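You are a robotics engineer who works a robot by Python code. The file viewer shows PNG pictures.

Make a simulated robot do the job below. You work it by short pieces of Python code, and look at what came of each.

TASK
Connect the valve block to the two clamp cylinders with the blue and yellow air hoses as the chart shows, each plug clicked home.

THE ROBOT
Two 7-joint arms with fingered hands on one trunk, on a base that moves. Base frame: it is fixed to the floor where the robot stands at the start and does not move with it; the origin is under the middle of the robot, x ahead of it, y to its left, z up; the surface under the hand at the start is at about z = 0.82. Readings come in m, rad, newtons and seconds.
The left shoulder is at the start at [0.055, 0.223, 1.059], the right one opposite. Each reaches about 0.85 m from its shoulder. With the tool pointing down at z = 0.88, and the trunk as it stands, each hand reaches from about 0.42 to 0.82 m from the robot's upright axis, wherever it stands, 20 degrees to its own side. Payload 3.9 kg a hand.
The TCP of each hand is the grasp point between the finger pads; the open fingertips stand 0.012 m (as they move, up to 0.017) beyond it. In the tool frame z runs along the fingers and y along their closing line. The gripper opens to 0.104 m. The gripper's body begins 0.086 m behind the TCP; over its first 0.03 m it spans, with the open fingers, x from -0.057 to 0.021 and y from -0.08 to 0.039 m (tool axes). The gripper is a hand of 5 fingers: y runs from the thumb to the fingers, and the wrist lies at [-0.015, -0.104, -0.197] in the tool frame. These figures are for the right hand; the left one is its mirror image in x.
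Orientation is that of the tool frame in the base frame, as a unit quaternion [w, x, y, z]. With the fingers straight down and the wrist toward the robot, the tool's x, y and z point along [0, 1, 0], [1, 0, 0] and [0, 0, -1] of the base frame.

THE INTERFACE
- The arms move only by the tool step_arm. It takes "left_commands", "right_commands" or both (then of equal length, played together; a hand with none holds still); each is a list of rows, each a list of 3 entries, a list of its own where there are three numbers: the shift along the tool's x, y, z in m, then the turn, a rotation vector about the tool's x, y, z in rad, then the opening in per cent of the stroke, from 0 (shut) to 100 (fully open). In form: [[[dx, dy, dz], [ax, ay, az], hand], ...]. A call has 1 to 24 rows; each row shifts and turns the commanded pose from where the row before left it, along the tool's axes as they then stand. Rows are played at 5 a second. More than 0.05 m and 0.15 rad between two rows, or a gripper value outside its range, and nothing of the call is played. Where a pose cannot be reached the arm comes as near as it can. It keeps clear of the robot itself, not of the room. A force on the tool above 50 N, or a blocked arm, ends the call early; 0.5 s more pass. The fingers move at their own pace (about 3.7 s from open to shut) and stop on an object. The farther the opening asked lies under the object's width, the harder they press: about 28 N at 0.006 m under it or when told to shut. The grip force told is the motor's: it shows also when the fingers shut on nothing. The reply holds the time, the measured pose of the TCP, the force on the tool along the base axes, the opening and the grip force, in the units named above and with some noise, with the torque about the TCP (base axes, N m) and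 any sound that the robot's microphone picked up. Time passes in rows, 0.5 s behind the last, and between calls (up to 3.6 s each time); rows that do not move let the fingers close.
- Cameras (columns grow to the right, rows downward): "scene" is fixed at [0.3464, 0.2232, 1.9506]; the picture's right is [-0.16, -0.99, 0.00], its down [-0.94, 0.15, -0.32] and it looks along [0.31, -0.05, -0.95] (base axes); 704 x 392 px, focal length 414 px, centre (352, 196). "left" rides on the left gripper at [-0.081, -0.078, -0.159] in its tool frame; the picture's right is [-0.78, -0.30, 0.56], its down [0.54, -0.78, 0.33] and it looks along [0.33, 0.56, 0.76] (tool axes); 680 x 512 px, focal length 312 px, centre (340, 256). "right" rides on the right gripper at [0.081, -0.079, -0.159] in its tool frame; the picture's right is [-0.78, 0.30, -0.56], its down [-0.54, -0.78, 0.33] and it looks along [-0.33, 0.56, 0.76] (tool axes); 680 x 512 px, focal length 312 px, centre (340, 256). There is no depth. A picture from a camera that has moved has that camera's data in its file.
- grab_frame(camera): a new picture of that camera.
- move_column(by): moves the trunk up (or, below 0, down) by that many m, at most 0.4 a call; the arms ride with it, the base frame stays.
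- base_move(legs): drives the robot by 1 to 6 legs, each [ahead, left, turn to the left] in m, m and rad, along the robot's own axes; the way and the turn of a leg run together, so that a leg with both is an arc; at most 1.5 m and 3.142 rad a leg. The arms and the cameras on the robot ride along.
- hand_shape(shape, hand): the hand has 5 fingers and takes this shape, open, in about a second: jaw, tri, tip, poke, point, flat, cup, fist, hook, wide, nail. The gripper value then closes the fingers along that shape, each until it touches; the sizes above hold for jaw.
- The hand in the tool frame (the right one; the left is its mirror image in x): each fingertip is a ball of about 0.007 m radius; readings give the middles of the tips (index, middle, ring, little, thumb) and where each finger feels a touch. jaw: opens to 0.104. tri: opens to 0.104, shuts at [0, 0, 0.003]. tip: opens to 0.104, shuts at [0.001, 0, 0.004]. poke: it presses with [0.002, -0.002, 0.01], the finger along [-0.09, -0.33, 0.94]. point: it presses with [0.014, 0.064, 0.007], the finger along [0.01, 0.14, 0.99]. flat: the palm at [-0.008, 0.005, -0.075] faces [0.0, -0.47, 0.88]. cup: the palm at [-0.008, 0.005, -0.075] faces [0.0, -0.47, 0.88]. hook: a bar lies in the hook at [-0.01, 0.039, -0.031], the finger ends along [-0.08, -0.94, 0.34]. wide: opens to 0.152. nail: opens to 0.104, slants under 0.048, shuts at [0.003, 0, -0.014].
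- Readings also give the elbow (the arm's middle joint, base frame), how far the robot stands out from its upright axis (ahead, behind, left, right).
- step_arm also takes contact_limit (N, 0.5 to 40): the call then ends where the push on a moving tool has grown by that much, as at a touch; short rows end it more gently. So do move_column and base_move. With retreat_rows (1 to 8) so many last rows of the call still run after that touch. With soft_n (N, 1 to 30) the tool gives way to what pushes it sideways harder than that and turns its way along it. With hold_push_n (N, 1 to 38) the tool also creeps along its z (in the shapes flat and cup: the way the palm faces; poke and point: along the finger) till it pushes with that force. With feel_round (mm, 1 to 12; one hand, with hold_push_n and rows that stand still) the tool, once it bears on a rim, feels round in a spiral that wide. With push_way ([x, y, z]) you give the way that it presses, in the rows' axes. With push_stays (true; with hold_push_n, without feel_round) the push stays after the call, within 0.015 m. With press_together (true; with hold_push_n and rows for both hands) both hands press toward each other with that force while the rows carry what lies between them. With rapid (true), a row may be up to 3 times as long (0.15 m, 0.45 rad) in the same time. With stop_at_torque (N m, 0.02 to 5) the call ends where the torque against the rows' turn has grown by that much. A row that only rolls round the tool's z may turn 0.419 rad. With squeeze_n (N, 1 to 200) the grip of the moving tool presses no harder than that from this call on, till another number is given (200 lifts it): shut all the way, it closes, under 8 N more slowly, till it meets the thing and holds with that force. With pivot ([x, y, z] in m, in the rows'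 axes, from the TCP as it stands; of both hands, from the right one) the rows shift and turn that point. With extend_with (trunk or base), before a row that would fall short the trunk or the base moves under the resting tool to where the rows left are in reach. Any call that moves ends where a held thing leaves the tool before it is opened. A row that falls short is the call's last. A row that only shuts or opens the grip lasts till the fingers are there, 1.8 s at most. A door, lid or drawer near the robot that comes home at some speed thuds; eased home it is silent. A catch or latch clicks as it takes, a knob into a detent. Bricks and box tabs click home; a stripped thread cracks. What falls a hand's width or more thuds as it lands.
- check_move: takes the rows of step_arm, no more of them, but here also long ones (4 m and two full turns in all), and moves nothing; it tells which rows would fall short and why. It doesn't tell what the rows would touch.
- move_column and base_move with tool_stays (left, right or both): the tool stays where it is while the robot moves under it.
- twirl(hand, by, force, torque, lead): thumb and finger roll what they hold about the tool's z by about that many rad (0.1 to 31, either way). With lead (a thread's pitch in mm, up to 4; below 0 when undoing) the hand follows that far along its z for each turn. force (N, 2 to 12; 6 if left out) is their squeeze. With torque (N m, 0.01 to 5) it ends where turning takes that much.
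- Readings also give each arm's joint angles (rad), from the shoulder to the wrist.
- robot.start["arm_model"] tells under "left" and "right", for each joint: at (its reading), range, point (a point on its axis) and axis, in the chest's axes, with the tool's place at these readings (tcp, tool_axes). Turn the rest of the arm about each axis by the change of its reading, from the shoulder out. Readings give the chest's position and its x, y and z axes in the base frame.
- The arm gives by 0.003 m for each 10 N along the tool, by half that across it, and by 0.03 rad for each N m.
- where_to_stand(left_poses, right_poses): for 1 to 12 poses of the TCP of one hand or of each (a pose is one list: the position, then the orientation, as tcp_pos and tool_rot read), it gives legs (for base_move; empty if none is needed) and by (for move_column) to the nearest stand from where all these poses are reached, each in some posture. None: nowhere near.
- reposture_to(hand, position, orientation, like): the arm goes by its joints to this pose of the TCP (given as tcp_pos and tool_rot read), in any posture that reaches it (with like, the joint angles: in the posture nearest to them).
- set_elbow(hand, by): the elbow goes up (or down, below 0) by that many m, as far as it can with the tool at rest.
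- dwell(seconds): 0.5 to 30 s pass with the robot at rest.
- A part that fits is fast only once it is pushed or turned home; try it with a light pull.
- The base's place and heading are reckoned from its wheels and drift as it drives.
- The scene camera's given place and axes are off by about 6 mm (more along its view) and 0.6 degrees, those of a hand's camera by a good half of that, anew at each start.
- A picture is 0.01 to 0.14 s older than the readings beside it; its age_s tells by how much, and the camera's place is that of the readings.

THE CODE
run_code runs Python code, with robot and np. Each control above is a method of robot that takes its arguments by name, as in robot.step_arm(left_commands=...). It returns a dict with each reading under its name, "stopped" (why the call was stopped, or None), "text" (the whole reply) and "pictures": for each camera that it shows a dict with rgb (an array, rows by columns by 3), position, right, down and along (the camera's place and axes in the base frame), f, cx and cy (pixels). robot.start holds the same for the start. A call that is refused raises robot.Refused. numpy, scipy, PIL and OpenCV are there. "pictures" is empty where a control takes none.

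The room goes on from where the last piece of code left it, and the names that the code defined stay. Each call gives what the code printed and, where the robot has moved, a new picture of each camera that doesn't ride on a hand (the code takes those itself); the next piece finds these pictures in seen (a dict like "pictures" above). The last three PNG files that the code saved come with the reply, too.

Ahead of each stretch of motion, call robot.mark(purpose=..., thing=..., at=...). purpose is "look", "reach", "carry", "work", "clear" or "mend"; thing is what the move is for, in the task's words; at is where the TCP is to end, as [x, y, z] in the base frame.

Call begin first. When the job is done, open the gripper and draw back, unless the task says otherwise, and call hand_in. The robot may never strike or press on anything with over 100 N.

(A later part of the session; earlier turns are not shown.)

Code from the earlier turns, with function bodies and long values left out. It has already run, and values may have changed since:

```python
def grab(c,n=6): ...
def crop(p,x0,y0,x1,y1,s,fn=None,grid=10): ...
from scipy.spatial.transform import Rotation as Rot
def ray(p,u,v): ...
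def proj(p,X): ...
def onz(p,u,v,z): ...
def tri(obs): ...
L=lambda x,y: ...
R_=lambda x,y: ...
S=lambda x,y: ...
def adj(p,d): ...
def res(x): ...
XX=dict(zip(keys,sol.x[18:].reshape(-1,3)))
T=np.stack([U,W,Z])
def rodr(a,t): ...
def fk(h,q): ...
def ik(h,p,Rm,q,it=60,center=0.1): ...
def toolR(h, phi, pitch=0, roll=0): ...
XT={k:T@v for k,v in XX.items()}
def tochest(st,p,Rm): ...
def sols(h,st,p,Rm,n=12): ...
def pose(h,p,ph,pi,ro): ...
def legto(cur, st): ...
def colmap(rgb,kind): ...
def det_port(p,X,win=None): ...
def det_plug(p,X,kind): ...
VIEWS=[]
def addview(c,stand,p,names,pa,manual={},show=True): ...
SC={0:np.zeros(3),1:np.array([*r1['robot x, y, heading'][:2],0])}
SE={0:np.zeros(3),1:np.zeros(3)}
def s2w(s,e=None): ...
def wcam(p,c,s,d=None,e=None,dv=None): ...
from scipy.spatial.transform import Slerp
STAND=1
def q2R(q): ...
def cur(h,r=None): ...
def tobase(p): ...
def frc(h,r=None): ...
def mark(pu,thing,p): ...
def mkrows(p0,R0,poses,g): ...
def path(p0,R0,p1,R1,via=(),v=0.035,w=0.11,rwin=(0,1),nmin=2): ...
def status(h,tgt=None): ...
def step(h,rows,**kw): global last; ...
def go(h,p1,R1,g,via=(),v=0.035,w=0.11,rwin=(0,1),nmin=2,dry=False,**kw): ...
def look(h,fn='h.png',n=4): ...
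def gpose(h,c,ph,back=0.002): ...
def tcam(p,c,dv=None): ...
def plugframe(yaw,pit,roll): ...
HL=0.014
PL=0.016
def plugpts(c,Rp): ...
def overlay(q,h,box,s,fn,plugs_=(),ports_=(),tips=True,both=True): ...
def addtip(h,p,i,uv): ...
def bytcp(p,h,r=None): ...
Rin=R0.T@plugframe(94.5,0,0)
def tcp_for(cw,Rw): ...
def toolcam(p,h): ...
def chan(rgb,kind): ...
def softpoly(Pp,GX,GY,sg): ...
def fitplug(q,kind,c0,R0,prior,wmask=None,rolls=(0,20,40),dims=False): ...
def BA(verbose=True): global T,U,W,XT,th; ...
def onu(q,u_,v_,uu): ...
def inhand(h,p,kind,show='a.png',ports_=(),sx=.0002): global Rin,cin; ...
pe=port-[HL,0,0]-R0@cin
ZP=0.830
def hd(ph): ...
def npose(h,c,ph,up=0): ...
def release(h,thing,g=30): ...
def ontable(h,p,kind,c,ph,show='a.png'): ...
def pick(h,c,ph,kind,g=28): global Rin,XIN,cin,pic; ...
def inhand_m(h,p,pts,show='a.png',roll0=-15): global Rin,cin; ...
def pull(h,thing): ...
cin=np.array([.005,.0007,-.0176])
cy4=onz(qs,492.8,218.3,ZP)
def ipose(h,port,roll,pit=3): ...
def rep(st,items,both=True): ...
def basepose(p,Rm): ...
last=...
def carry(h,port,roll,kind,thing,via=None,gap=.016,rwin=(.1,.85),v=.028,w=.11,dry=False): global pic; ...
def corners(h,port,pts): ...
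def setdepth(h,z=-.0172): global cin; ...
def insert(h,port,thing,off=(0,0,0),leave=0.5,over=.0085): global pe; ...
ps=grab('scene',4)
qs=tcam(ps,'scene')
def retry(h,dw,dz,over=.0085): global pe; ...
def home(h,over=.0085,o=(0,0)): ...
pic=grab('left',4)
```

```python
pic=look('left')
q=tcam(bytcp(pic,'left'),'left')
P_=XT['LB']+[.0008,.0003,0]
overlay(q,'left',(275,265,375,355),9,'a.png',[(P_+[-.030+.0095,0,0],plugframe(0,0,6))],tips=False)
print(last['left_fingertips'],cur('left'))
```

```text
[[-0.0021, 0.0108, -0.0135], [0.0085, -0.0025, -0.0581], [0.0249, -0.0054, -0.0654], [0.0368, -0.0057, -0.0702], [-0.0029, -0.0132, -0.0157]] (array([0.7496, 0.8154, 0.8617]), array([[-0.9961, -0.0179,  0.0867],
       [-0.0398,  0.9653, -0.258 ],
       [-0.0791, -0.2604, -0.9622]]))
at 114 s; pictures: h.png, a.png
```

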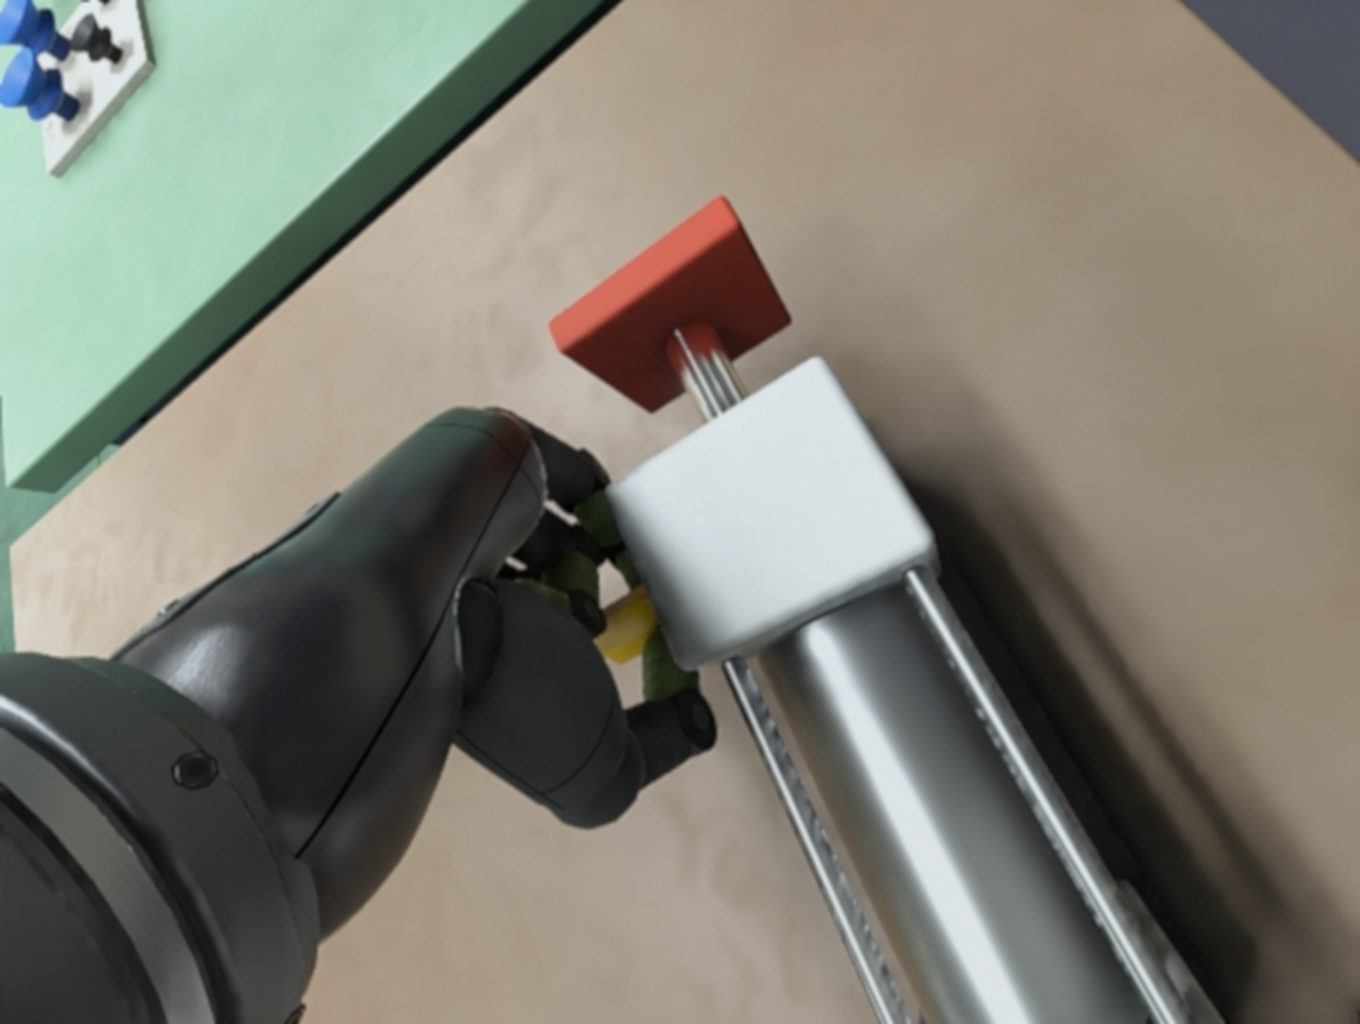

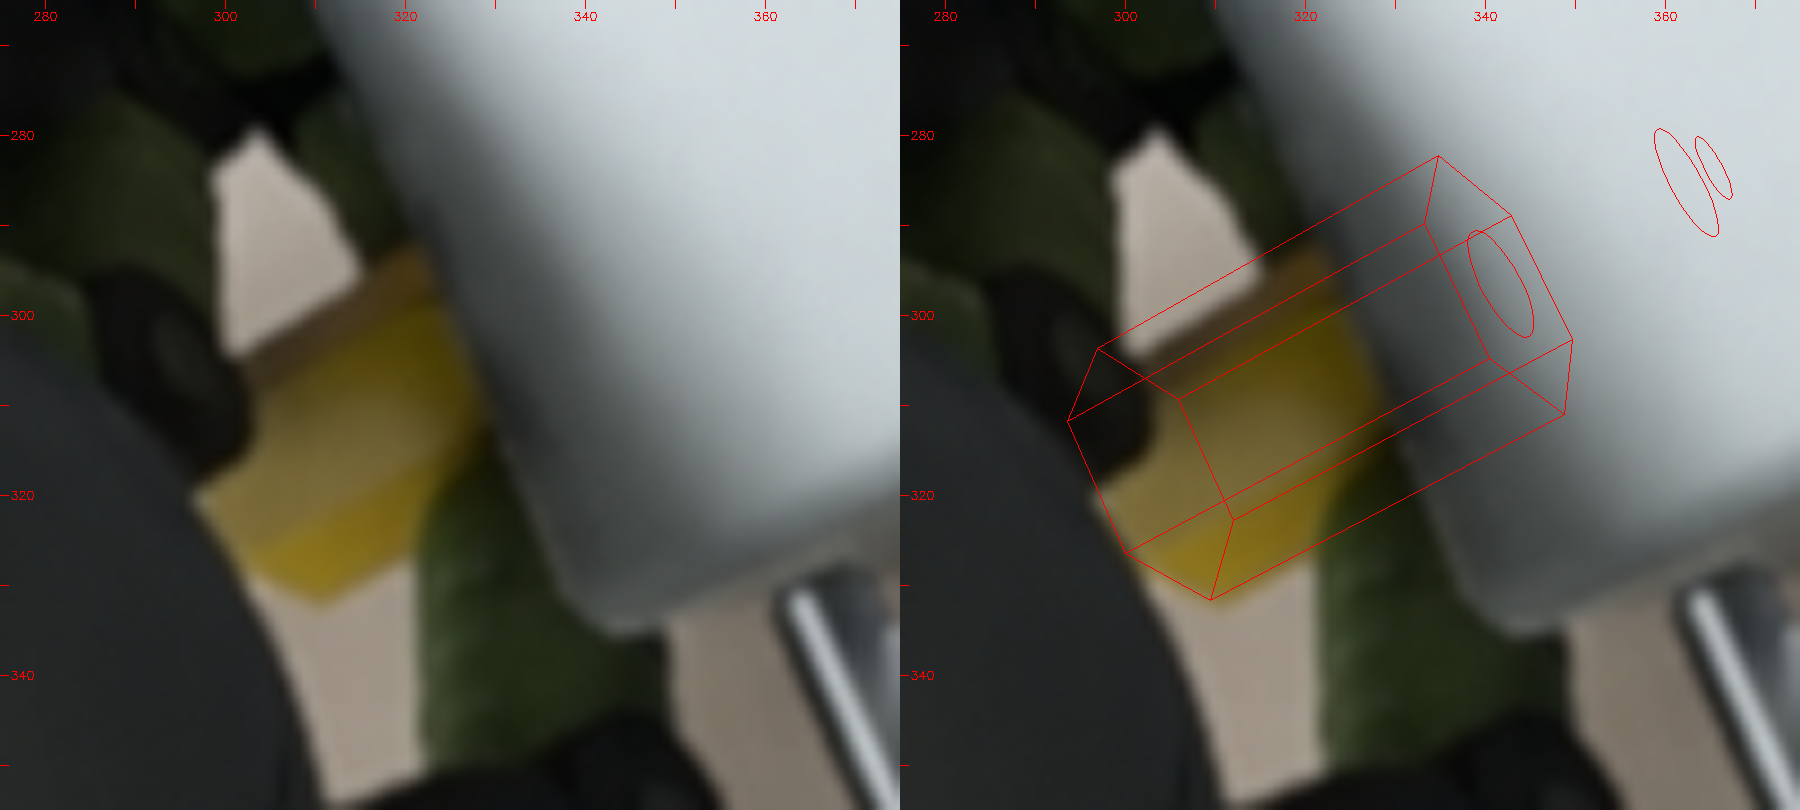

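```python
p0,R0=cur('left')
step('left',mkrows(p0,R0,[(p0+[0,0,.0002*i],R0) for i in range(1,5)],0),squeeze_n=27);status('left',(pe,R0))
pic=grab('left',2)
p0,R0=cur('left')
step('left',mkrows(p0,R0,[(p0+[.0018*i,0,0],R0) for i in range(1,8)],0),contact_limit=22);status('left',(pe,R0))
if 'heard' in last: print(pull('left','yellow plug in LEFT B'))
pic=grab('left',4);q=tcam(bytcp(pic,'left'),'left')
overlay(q,'left',(275,265,375,355),9,'a.png',[(P_+[-.0158,0,0],plugframe(0,0,6))],tips=False)
```

```text
t 114.6 p [0.7496 0.8154 0.8618] F [-2.7 -0.4 -0.6] T [ 0.01 -0.04 -0.02] w 0.0081 g 26.9 stop None
  err mm [-0.3 -0.7  0.8] deg [-0.02  0.11 -0.02] q [1.958, 0.384, -1.974, 1.079, 1.569, -1.587, 2.276]
   {'left_touch': [[-0.0031, 0.0076, -0.014], None, None, None, [-0.0033, -0.0094, -0.0144]], "left joints allow a turn about the tool's z of": [1.92, -0.698]}
t 116.3 p [0.7567 0.8158 0.8612] F [-18.3   0.2   2.5] T [-0.   -0.24  0.14] w 0.0081 g 27.1 stop None
  err mm [ 6.7 -0.3  0.2] deg [0.05 0.29 0.31] q [1.941, 0.354, -1.969, 1.007, 1.569, -1.588, 2.239]
   {'left_touch': [[-0.003, 0.007, -0.014], None, None, None, [0.0011, -0.0082, -0.0164]], "left joints allow a turn about the tool's z of": [1.92, -0.524]}
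at 116 s; pictures: scene, a.png
```

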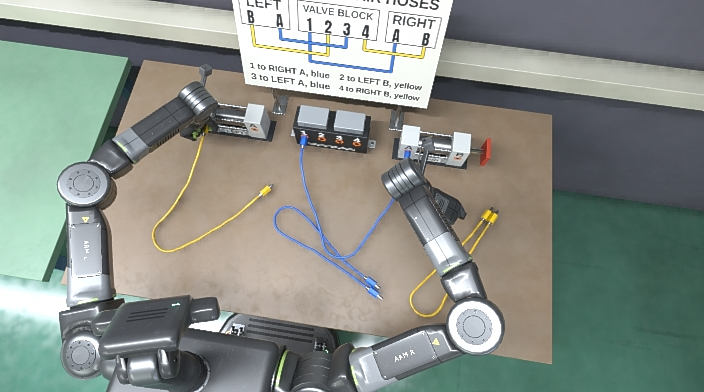

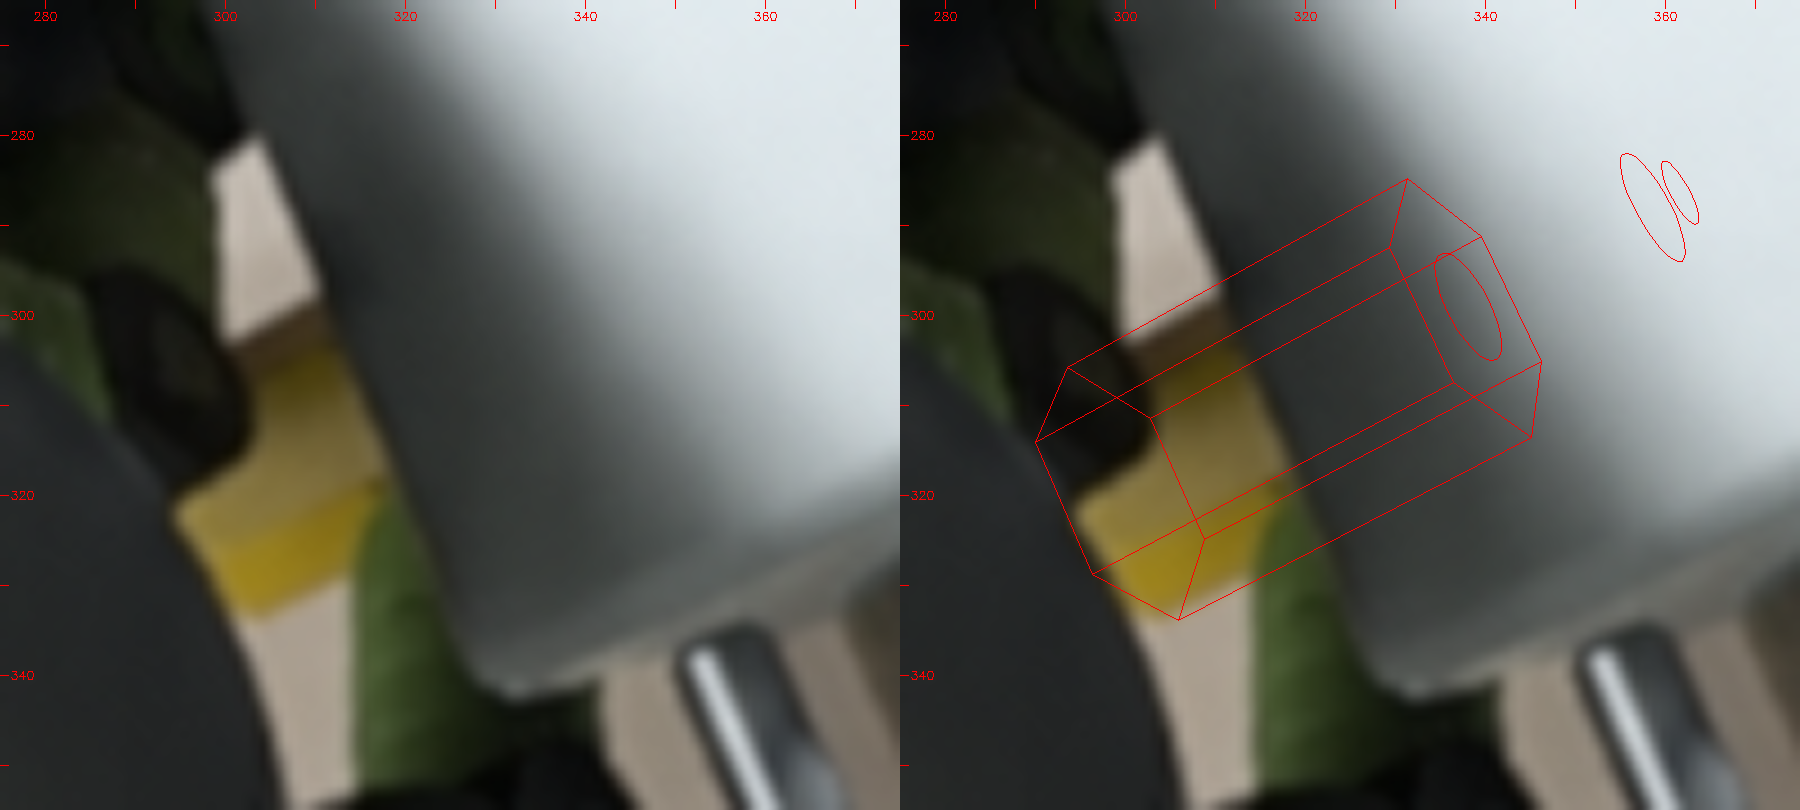

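```python
p0,R0=cur('left')
step('left',mkrows(p0,R0,[(p0+np.array([.001,.0005,.0025])*a,R0) for a in (.4,.75,1)],0));status('left',(pe,R0))
if 'heard' in last: print(pull('left','yellow plug in LEFT B'))
pic=grab('left',4);q=tcam(bytcp(pic,'left'),'left')
overlay(q,'left',(275,265,375,355),9,'a.png',[(P_+[-.0158,0,0],plugframe(0,0,6))],tips=False)
```

```text
t 117.0 p [0.7585 0.8174 0.8616] F [-19.5  -0.3  -1.7] T [ 0.01 -0.25  0.17] w 0.0075 g 26.8 stop None
  err mm [8.5 1.3 0.6] deg [-0.02  0.11 -0.02] q [1.939, 0.353, -1.967, 1.0, 1.569, -1.592, 2.234]
   {'left_touch': [[-0.0027, 0.0074, -0.0137], None, None, None, [0.0021, -0.0078, -0.0154]], "left joints allow a turn about the tool's z of": [3.142, -0.524]}
at 117 s; pictures: scene, a.png
```

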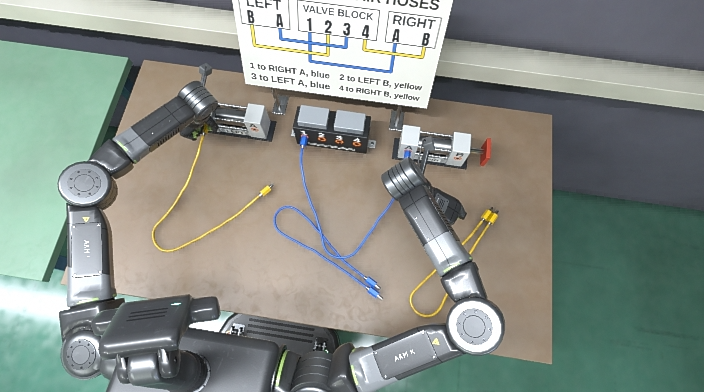

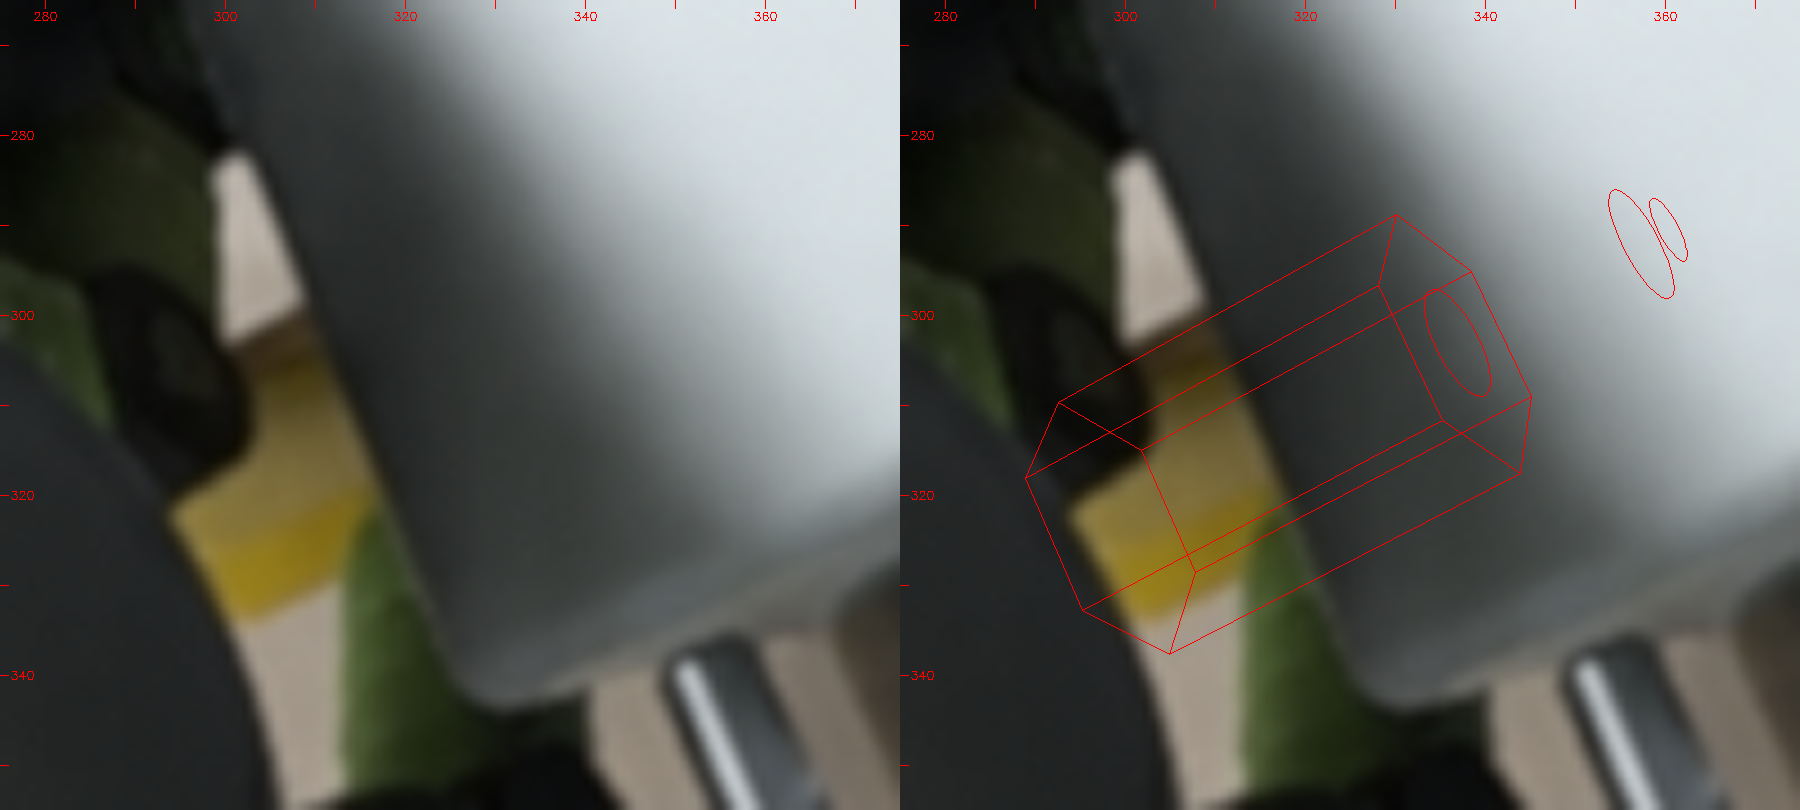

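```python
p0,R0=cur('left')
step('left',mkrows(p0,R0,[(p0+np.array(d_),R0) for d_ in ([0,-.0012,.001],[.0005,-.0024,.0018],[.002,-.0026,.002])],0));status('left',(pe,R0))
if 'heard' in last: print(pull('left','yellow plug in LEFT B'))
pic=grab('left',4);q=tcam(bytcp(pic,'left'),'left')
overlay(q,'left',(275,265,375,355),9,'a.png',[(P_+[-.0158,0,0],plugframe(0,0,6))],tips=False)
```

```text
t 118.0 p [0.76   0.8158 0.8624] F [-15.5   0.9  -3.8] T [-0.05 -0.12  0.13] w 0.0075 g 26.6 stop None
  err mm [10.  -0.4  1.4] deg [-0.02  0.11 -0.02] q [1.937, 0.34, -1.963, 0.977, 1.571, -1.595, 2.224]
   {'left_touch': [[-0.0033, 0.0066, -0.0127], None, None, None, [0.0025, -0.0081, -0.0158]], "left joints allow a turn about the tool's z of": [3.142, -0.349], 'heard': 'snap'}
t 119.2 p [0.7578 0.8143 0.8636] F [11.1  2.  -5.4] T [-0.08  0.23 -0.05] w 0.0075 g 26.9 stop None
  err mm [ 7.8 -1.9  2.6] deg [-0.15 -0.4  -0.18] q [1.955, 0.374, -1.958, 1.051, 1.564, -1.599, 2.258]
   {'left_touch': [[-0.0026, 0.0071, -0.0134], None, None, None, [-0.001, -0.0075, -0.0148]], "left joints allow a turn about the tool's z of": [1.92, -0.524]}
True
at 119 s; pictures: scene, a.png
```

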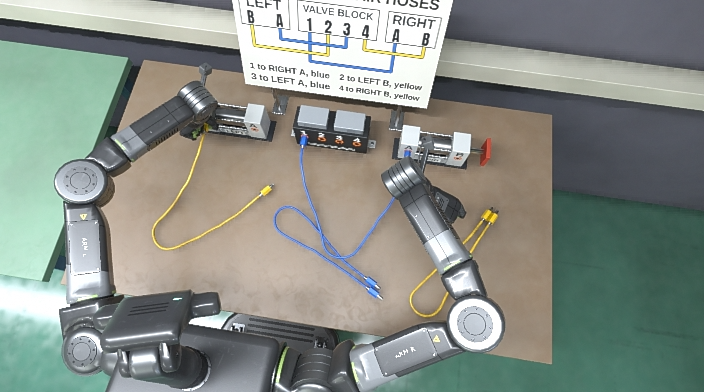

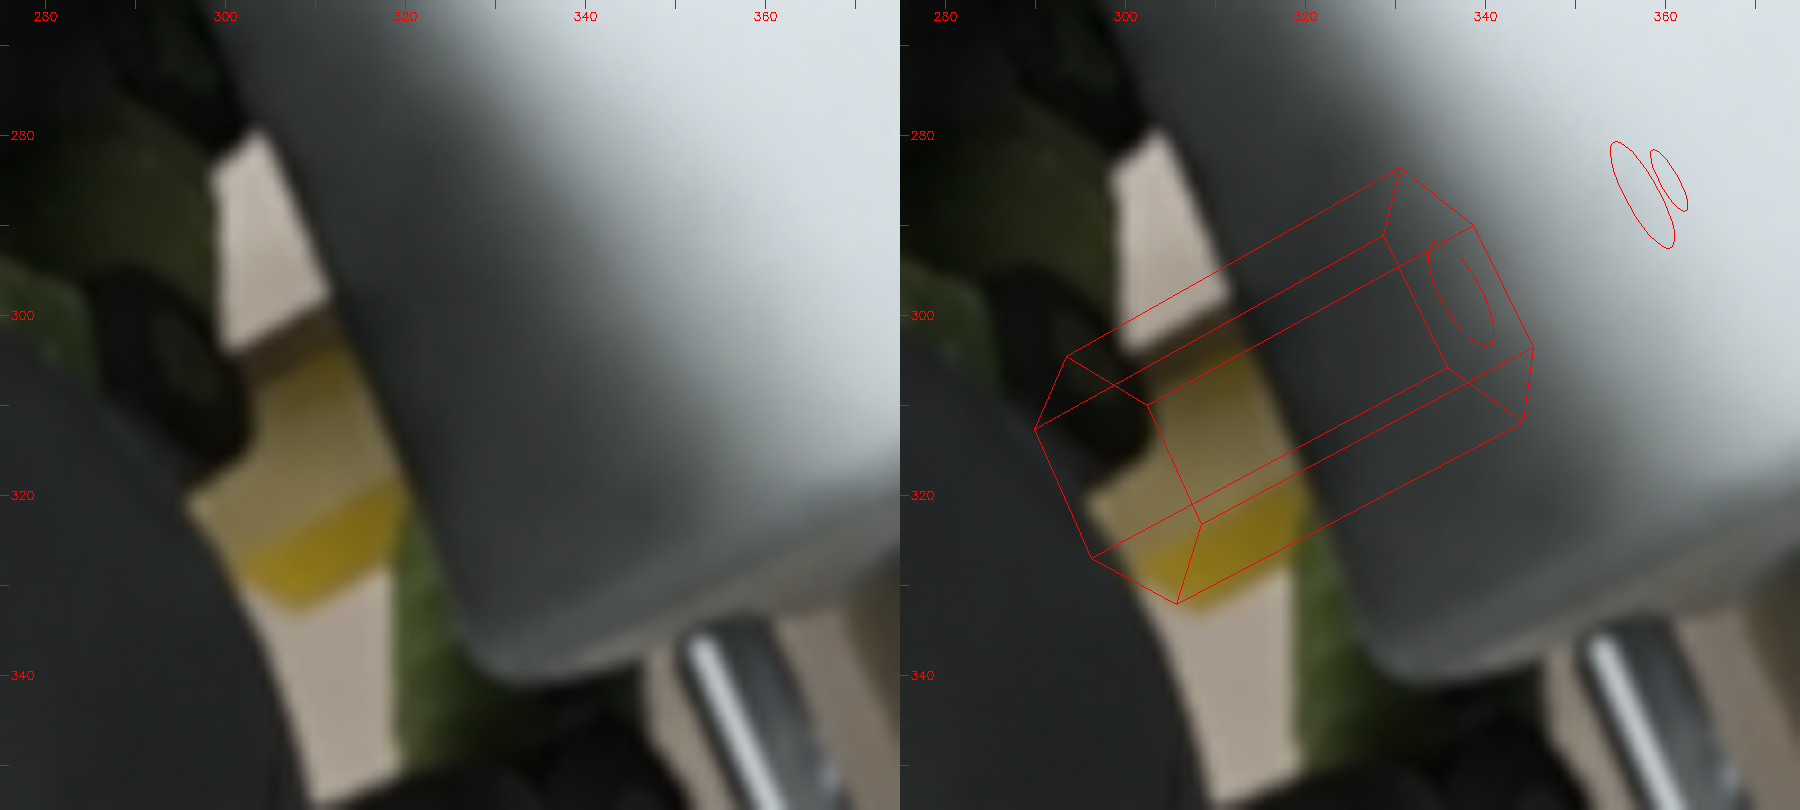

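```python
def scene_plug(kind,uv0,tipuv=None,fn=None):
    global ps,qs
    ps=grab('scene',4);qs=tcam(ps,'scene');uv,_=det_plug(qs,onz(qs,*uv0,ZP),kind);return onz(qs,*uv,ZP),uv
cy2,uv=scene_plug('y',(266,190));print(cy2,uv)
crop(ps,230,160,400,310,7,'b.png')
sw=(np.array([0.445,0.315,0.835]),toolR('left',-118,3,0))
for st in [(0.085,0.28,0),(0.078,0.312,0),(0.06,0.33,-8),(0.07,0.29,0)]:
    print(st)
    for n,(p,Rm) in [('y2',npose('left',cy2,-44)),('2',ipose('left','2',5,4)),('3',ipose('left','3',5,4)),('LA',ipose('left','LA',10,4)),('sweep',sw),('b3',npose('left',[.432,.277],-112)),('b4',npose('left',[.42,.23],-85))]:
        pp,RR,Rc,pc=tochest(st,p,Rm);q_,e,m=ik('left',pp,RR,[1.8,0.4,-1.7,1.2,1.1,-1.7,2.2],150,0.5);print('  ',n,'e %.3f m %.2f'%(e,m),np.round(q_,2))
pp,RR,Rc,pc=tochest((0.10,0.596,0),*cur('left'));print(ik('left',pp,RR,last['left_joint angles'],30,0),last['left_joint angles'])
Rz,t=s2w(1);print(T@(Rz@[*last['robot x, y, heading'][:2],0]+t),T@(Rz@last['chest position']+t))
```

```text
[0.6093 0.6224 0.83  ] [265.9985 190.5237]
(0.085, 0.28, 0)
   y2 e 0.000 m 0.48 [ 1.44  1.13 -1.39  2.    0.75 -1.52  1.72]
   2 e 0.000 m 0.24 [ 1.82  0.21 -1.76  0.82  1.26 -1.77  2.16]
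   3 e 0.000 m 0.22 [ 1.8   0.07 -1.75  0.71  1.25 -1.79  2.17]
   LA e 0.000 m 0.36 [ 1.76  0.57 -1.59  0.81  1.12 -1.64  1.82]
   sweep e 0.000 m 0.06 [ 1.6   0.66 -1.57  2.45  0.83 -1.39  1.37]
   b3 e 0.000 m 0.09 [ 1.55  0.51 -1.63  2.43  0.69 -1.48  1.59]
   b4 e 0.000 m 0.23 [ 1.83  0.07 -1.84  2.28  0.93 -1.7   2.37]
(0.078, 0.312, 0)
   y2 e 0.000 m 0.44 [ 1.51  1.04 -1.47  1.99  0.76 -1.57  1.8 ]
   2 e 0.000 m 0.23 [ 1.79  0.09 -1.72  0.68  1.21 -1.78  2.13]
   3 e 0.000 m 0.20 [ 1.76 -0.07 -1.63  0.49  1.13 -1.8   2.1 ]
   LA e 0.000 m 0.35 [ 1.77  0.5  -1.61  0.79  1.14 -1.66  1.86]
   sweep e 0.000 m 0.14 [ 1.64  0.53 -1.6   2.37  0.84 -1.4   1.43]
   b3 e 0.000 m 0.17 [ 1.58  0.4  -1.66  2.34  0.71 -1.48  1.63]
   b4 e 0.000 m 0.32 [ 1.83 -0.01 -1.82  2.17  0.95 -1.69  2.35]
(0.06, 0.33, -8)
   y2 e 0.000 m 0.42 [ 1.45  1.18 -1.42  2.04  0.76 -1.59  1.84]
   2 e 0.000 m 0.22 [ 1.82  0.26 -1.77  0.78  1.27 -1.79  2.2 ]
   3 e 0.000 m 0.19 [ 1.79  0.11 -1.73  0.63  1.24 -1.82  2.19]
   LA e 0.000 m 0.33 [ 1.79  0.69 -1.64  0.91  1.16 -1.68  1.93]
   sweep e 0.000 m 0.12 [ 1.64  0.63 -1.6   2.39  0.83 -1.43  1.48]
   b3 e 0.000 m 0.16 [ 1.59  0.49 -1.65  2.35  0.71 -1.51  1.69]
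   b4 e 0.000 m 0.31 [ 1.84  0.08 -1.84  2.17  0.98 -1.7   2.39]
(0.07, 0.29, 0)
   y2 e 0.000 m 0.48 [ 1.47  1.07 -1.42  1.95  0.76 -1.53  1.73]
   2 e 0.000 m 0.24 [ 1.78  0.11 -1.68  0.64  1.16 -1.77  2.07]
   3 e 0.000 m 0.22 [ 1.75 -0.04 -1.6   0.47  1.08 -1.79  2.05]
   LA e 0.000 m 0.37 [ 1.74  0.48 -1.54  0.67  1.07 -1.63  1.76]
   sweep e 0.000 m 0.13 [ 1.6   0.62 -1.56  2.39  0.85 -1.38  1.34]
   b3 e 0.000 m 0.15 [ 1.55  0.49 -1.62  2.36  0.71 -1.45  1.56]
   b4 e 0.000 m 0.29 [ 1.82  0.07 -1.83  2.22  0.92 -1.68  2.31]
(array([ 1.937 ,  0.3452, -1.9583,  0.9814,  1.5632, -1.5915,  2.2213]), np.float64(1.7993301019419973e-16), np.float64(0.41560322635462343)) [1.955, 0.374, -1.958, 1.051, 1.564, -1.599, 2.258]
[0.1062 0.5975 0.    ] [0.1268 0.5972 1.0645]
at 119 s; pictures: b.png
```

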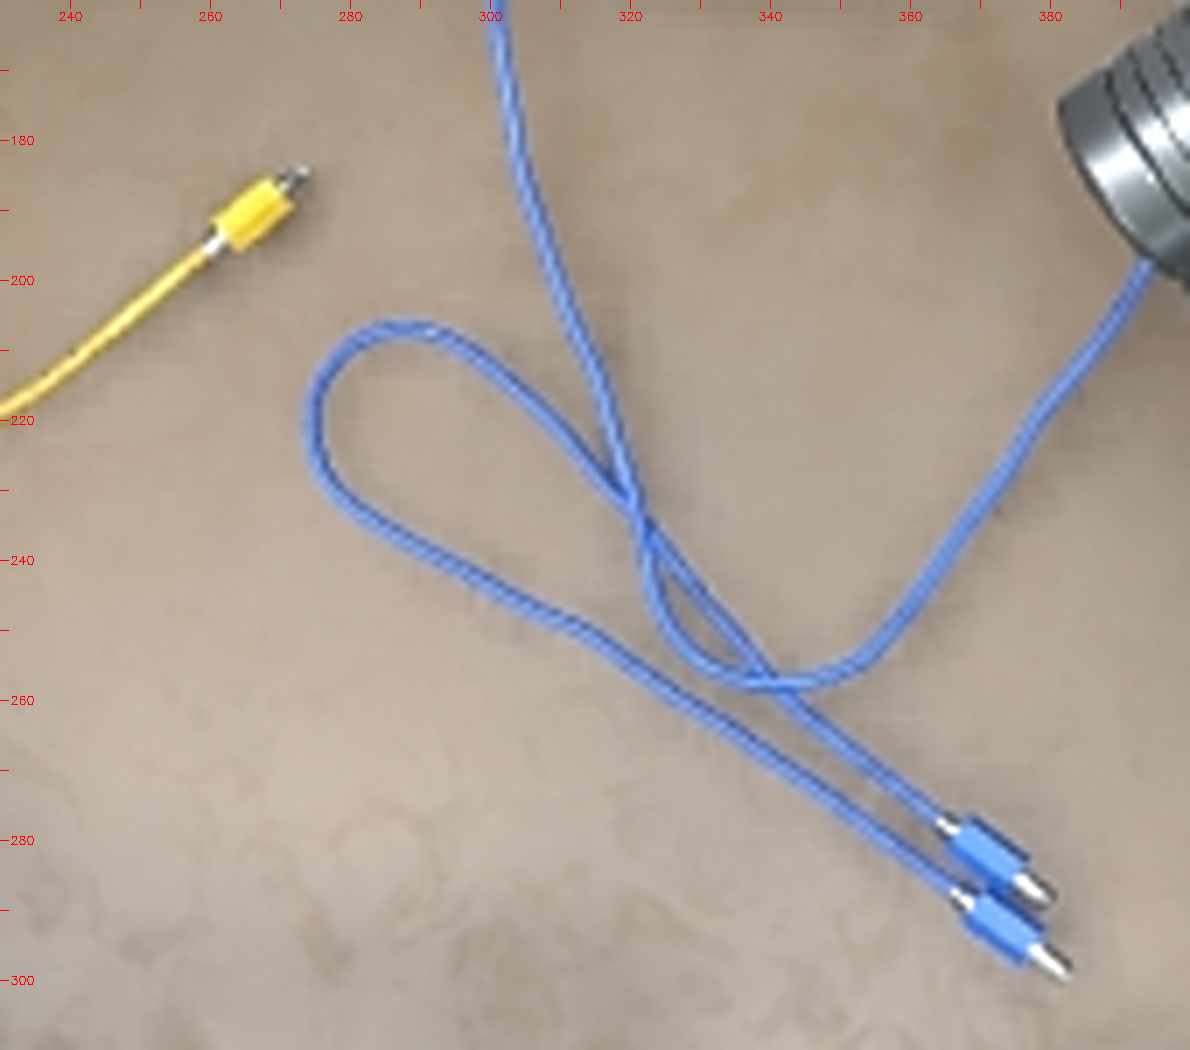

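```python
def release(h,thing,g=23):
    p0,R0=cur(h);mark('clear',thing,p0+[-.01,0,.04]);f=frc(h)[0]
    d=R0.T@(f*.00033)
    step(h,[[list(d),[0,0,0],g],[[0,0,0],[0,0,0],g]]);status(h)
def newstand(legs):
    global STAND,last
    Rz,t=s2w(STAND);last=robot.base_move(legs=legs);print(last['stopped'],last['robot x, y, heading'])
    cc=np.array([*last['robot x, y, heading'][:2],0]);e=Rz@cc+t-cc;SC[STAND+1]=cc;SE[STAND+1]=np.array([e[0],e[1],SE[STAND][2]]);STAND+=1
ph=np.degrees(np.arctan2(*(onz(qs,273.6,184.2,ZP)-onz(qs,259.3,196,ZP))[[1,0]]));print(ph)
release('left','yellow plug in LEFT B',26)
p0,R0=cur('left');p1,R1=npose('left',cy2+[.028,.287,0],ph,.115)
go('left',p1,R1,28,via=[p0-R0[:,2]*.055+[-.008,0,0]],rwin=(.15,1))
pic=look('left','l.png')
mark('reach','second plug of the yellow air hose from LEFT B',npose('left',cy2,ph)[0])
newstand([[-.028,-.287,0]])
pic=look('left');pr=look('right','r.png')
```

```text
-38.29521982017003
t 120.1 p [0.7552 0.816  0.8636] F [0.8 0.3 0.7] T [ 0.05 -0.02  0.  ] w 0.0182 g 0.0 stop None
   {"left joints allow a turn about the tool's z of": [1.92, -0.524]}
t 123.3 p [0.6366 0.9109 0.9296] F [ 1.1 -0.6  0.2] T [0.03 0.03 0.02] w 0.0284 g 0.0 stop None
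  err mm [ 2.  -1.9  1.1] deg [0.04 0.01 0.01] q [2.299, 0.937, -2.089, 1.955, 1.194, -1.513, 1.92]
   {"left joints allow a turn about the tool's z of": [4.189, -1.571]}
None [0.1612, 0.2673, -0.325]
at 126 s; pictures: scene, l.png, h.png, r.png
```

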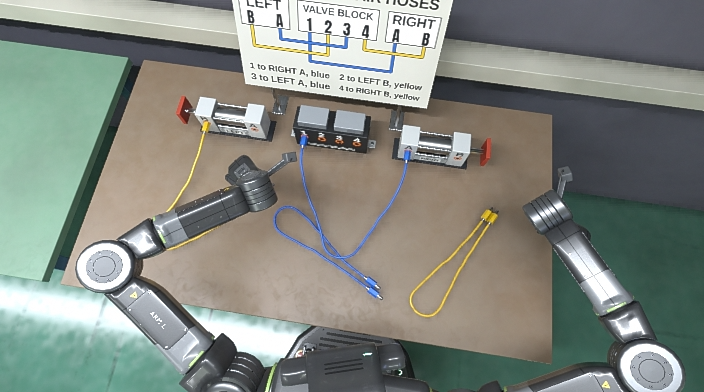

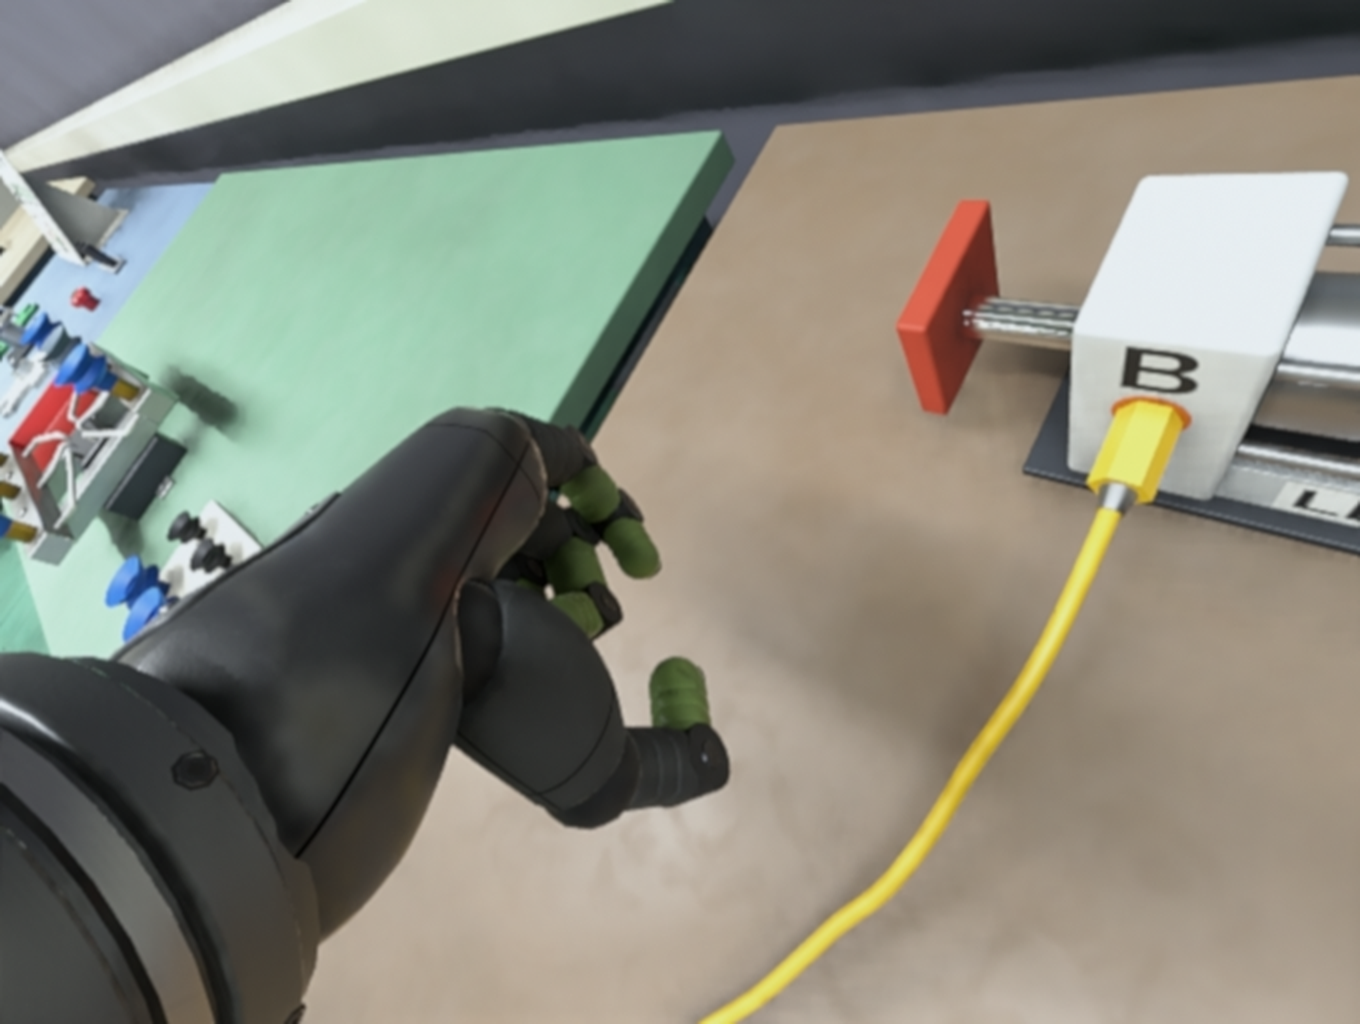

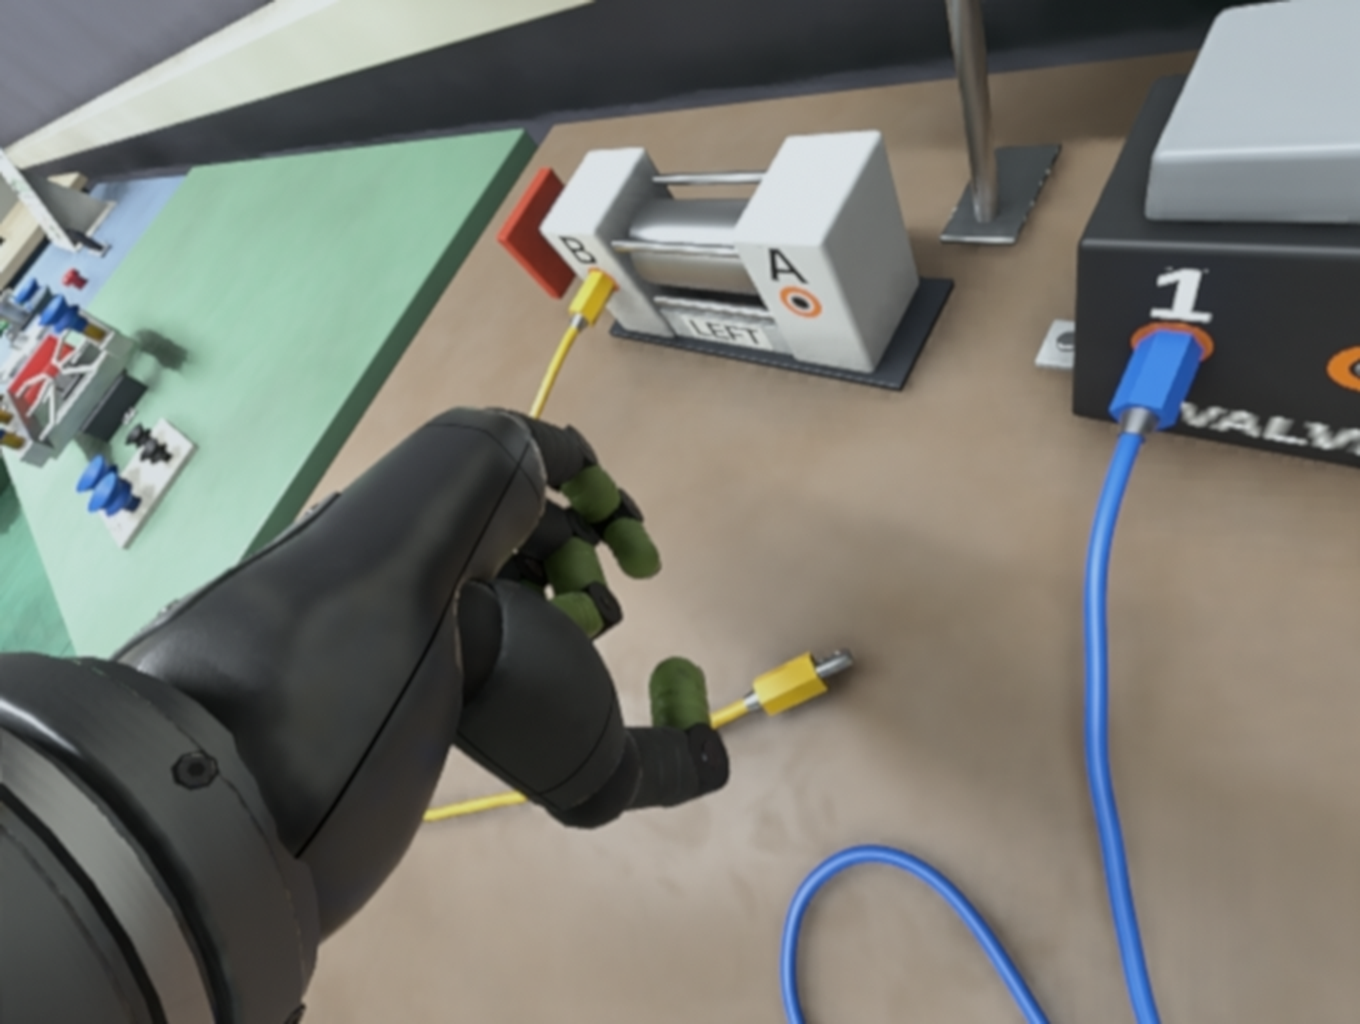

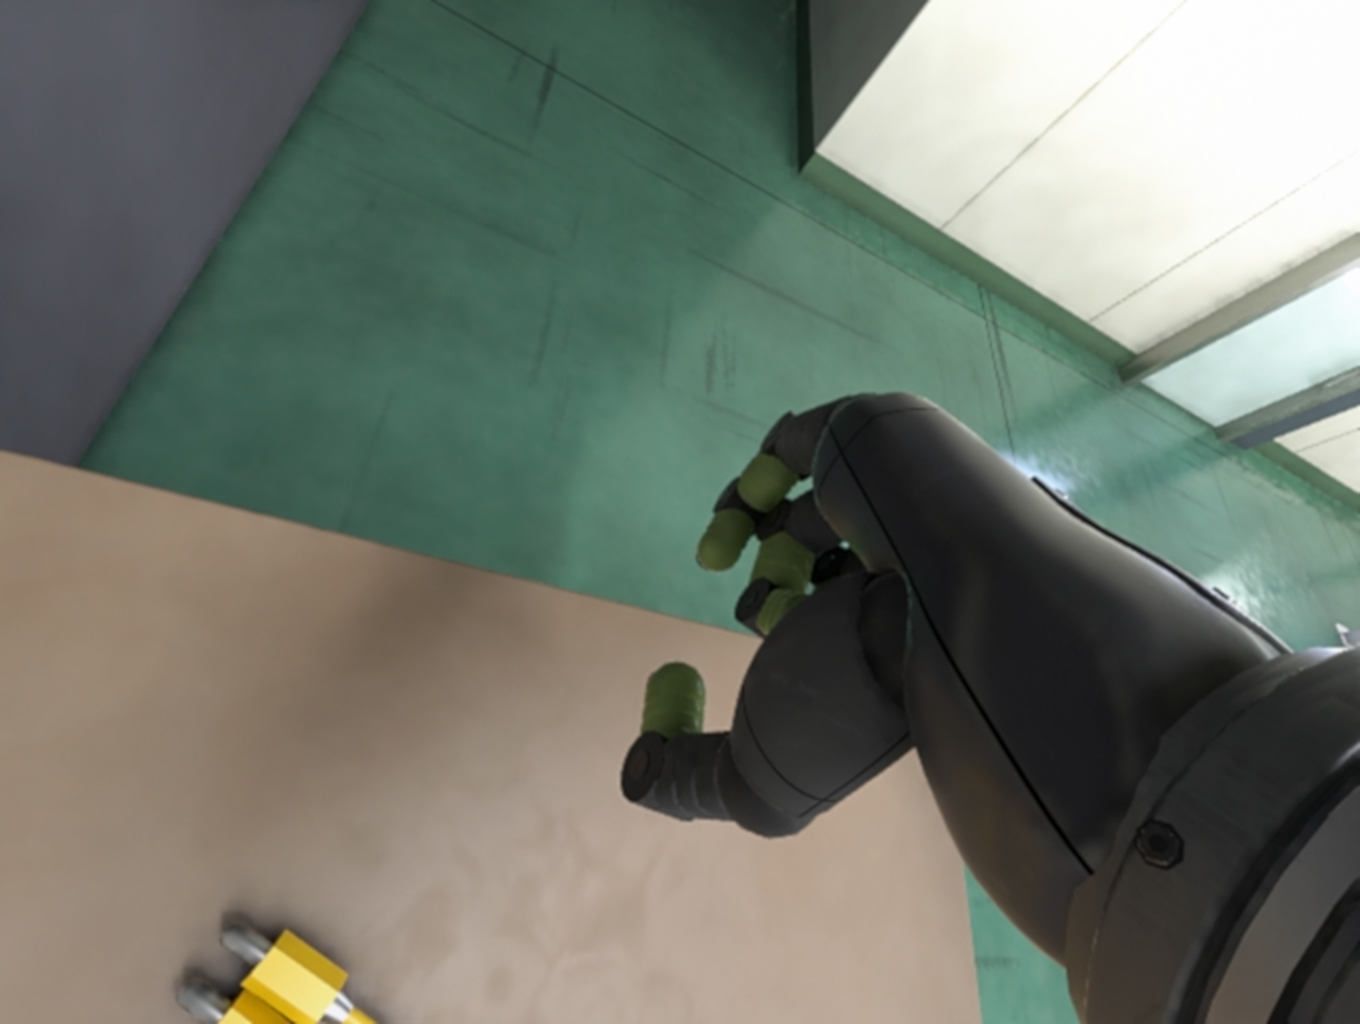

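```python
pb=bytcp(pic,'left');pa=wcam(pb,'left',2)
XX['y2b']=T.T@cy2;XX['y4b']=T.T@cy4
addview('left',2,pb,['LA'],pa,{'vbBL':np.array([1072.5,413])/2,'y2b':det_plug(pa,XX['y2b'],'y')[0]})
VIEWS[0]['obs'].update(y2b=uv,y4b=np.array([492.8,218.3]))
addview('right',2,bytcp(pr,'right'),[],None,{'y4b':np.array([296,976])/2})
print(2*proj(pa,XX['vbBL']),2*proj(pa,XX['1']),2*proj(pa,XX['y2b']),2*proj(wcam(bytcp(pr,'right'),'right',2),XX['y4b']))
BA();print(XT['y2b'],XT['y4b'])
c,ph=ontable('left',pic,'y',cy2,ph,'c.png')
go('left',*npose('left',c,ph,.03),28)
pic=look('left');c,ph=ontable('left',pic,'y',c,ph)
```

```text
left LA [400.3 151.2] [-1.5  2. ] 1.05
[1078.2685  409.3339] [1177.5483  339.6421] [792.7467 681.502 ] [279.5531 976.1549]
cost 36.157546167810004 407 th -18.41732054305437
{'scene': array([-0.0002, -0.0003,  0.0067, -0.0006,  0.0023,  0.0026]), 'left': array([ 0.0027, -0.0029, -0.0072, -0.0023,  0.0042, -0.0022]), 'right': array([ 0.0005,  0.0002, -0.0009,  0.0056, -0.0047,  0.0049])}
{0: array([0., 0., 0.]), 1: array([0.0081, 0.0072, 0.0059]), 2: array([0.0116, 0.0039, 0.0074])}
{'LB': array([0.7691, 0.8207, 0.8805]), 'LA': array([0.769 , 0.6808, 0.8806]), '1': array([0.7689, 0.5356, 0.8804]), '2': array([0.7689, 0.4854, 0.8804]), '3': array([0.7689, 0.4353, 0.8804]), '4': array([0.7689, 0.3853, 0.8804]), 'RA': array([0.7692, 0.2401, 0.8804]), 'RB': array([0.7691, 0.0997, 0.8806])}
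plug [0.6656 0.4581 0.8301] dv [-0.     -0.     -0.      0.     -0.0001  0.0001]
[0.6092 0.6224 0.8299] [ 0.6246 -0.02    0.8316]
plug [0.6102 0.6223 0.83  ] moved [ 0.9 -0.1 -0. ] yaw -38.6 roll 0.7 cost 160
t 127.9 p [0.6077 0.6277 0.8444] F [ 0.1 -0.1 -0.2] T [ 0.01 -0.01  0.01] w 0.0284 g 0.0 stop None
  err mm [0.2 1.9 0.9] deg [0.08 0.12 0.05] q [2.129, 0.93, -2.159, 1.972, 1.025, -1.401, 2.051]
   {"left joints allow a turn about the tool's z of": [1.222, -1.571]}
plug [0.6098 0.6234 0.83  ] moved [-0.4  1.1 -0. ] yaw -38.5 roll -0.5 cost 153
at 128 s; pictures: scene, c.png, h.png, a.png
```

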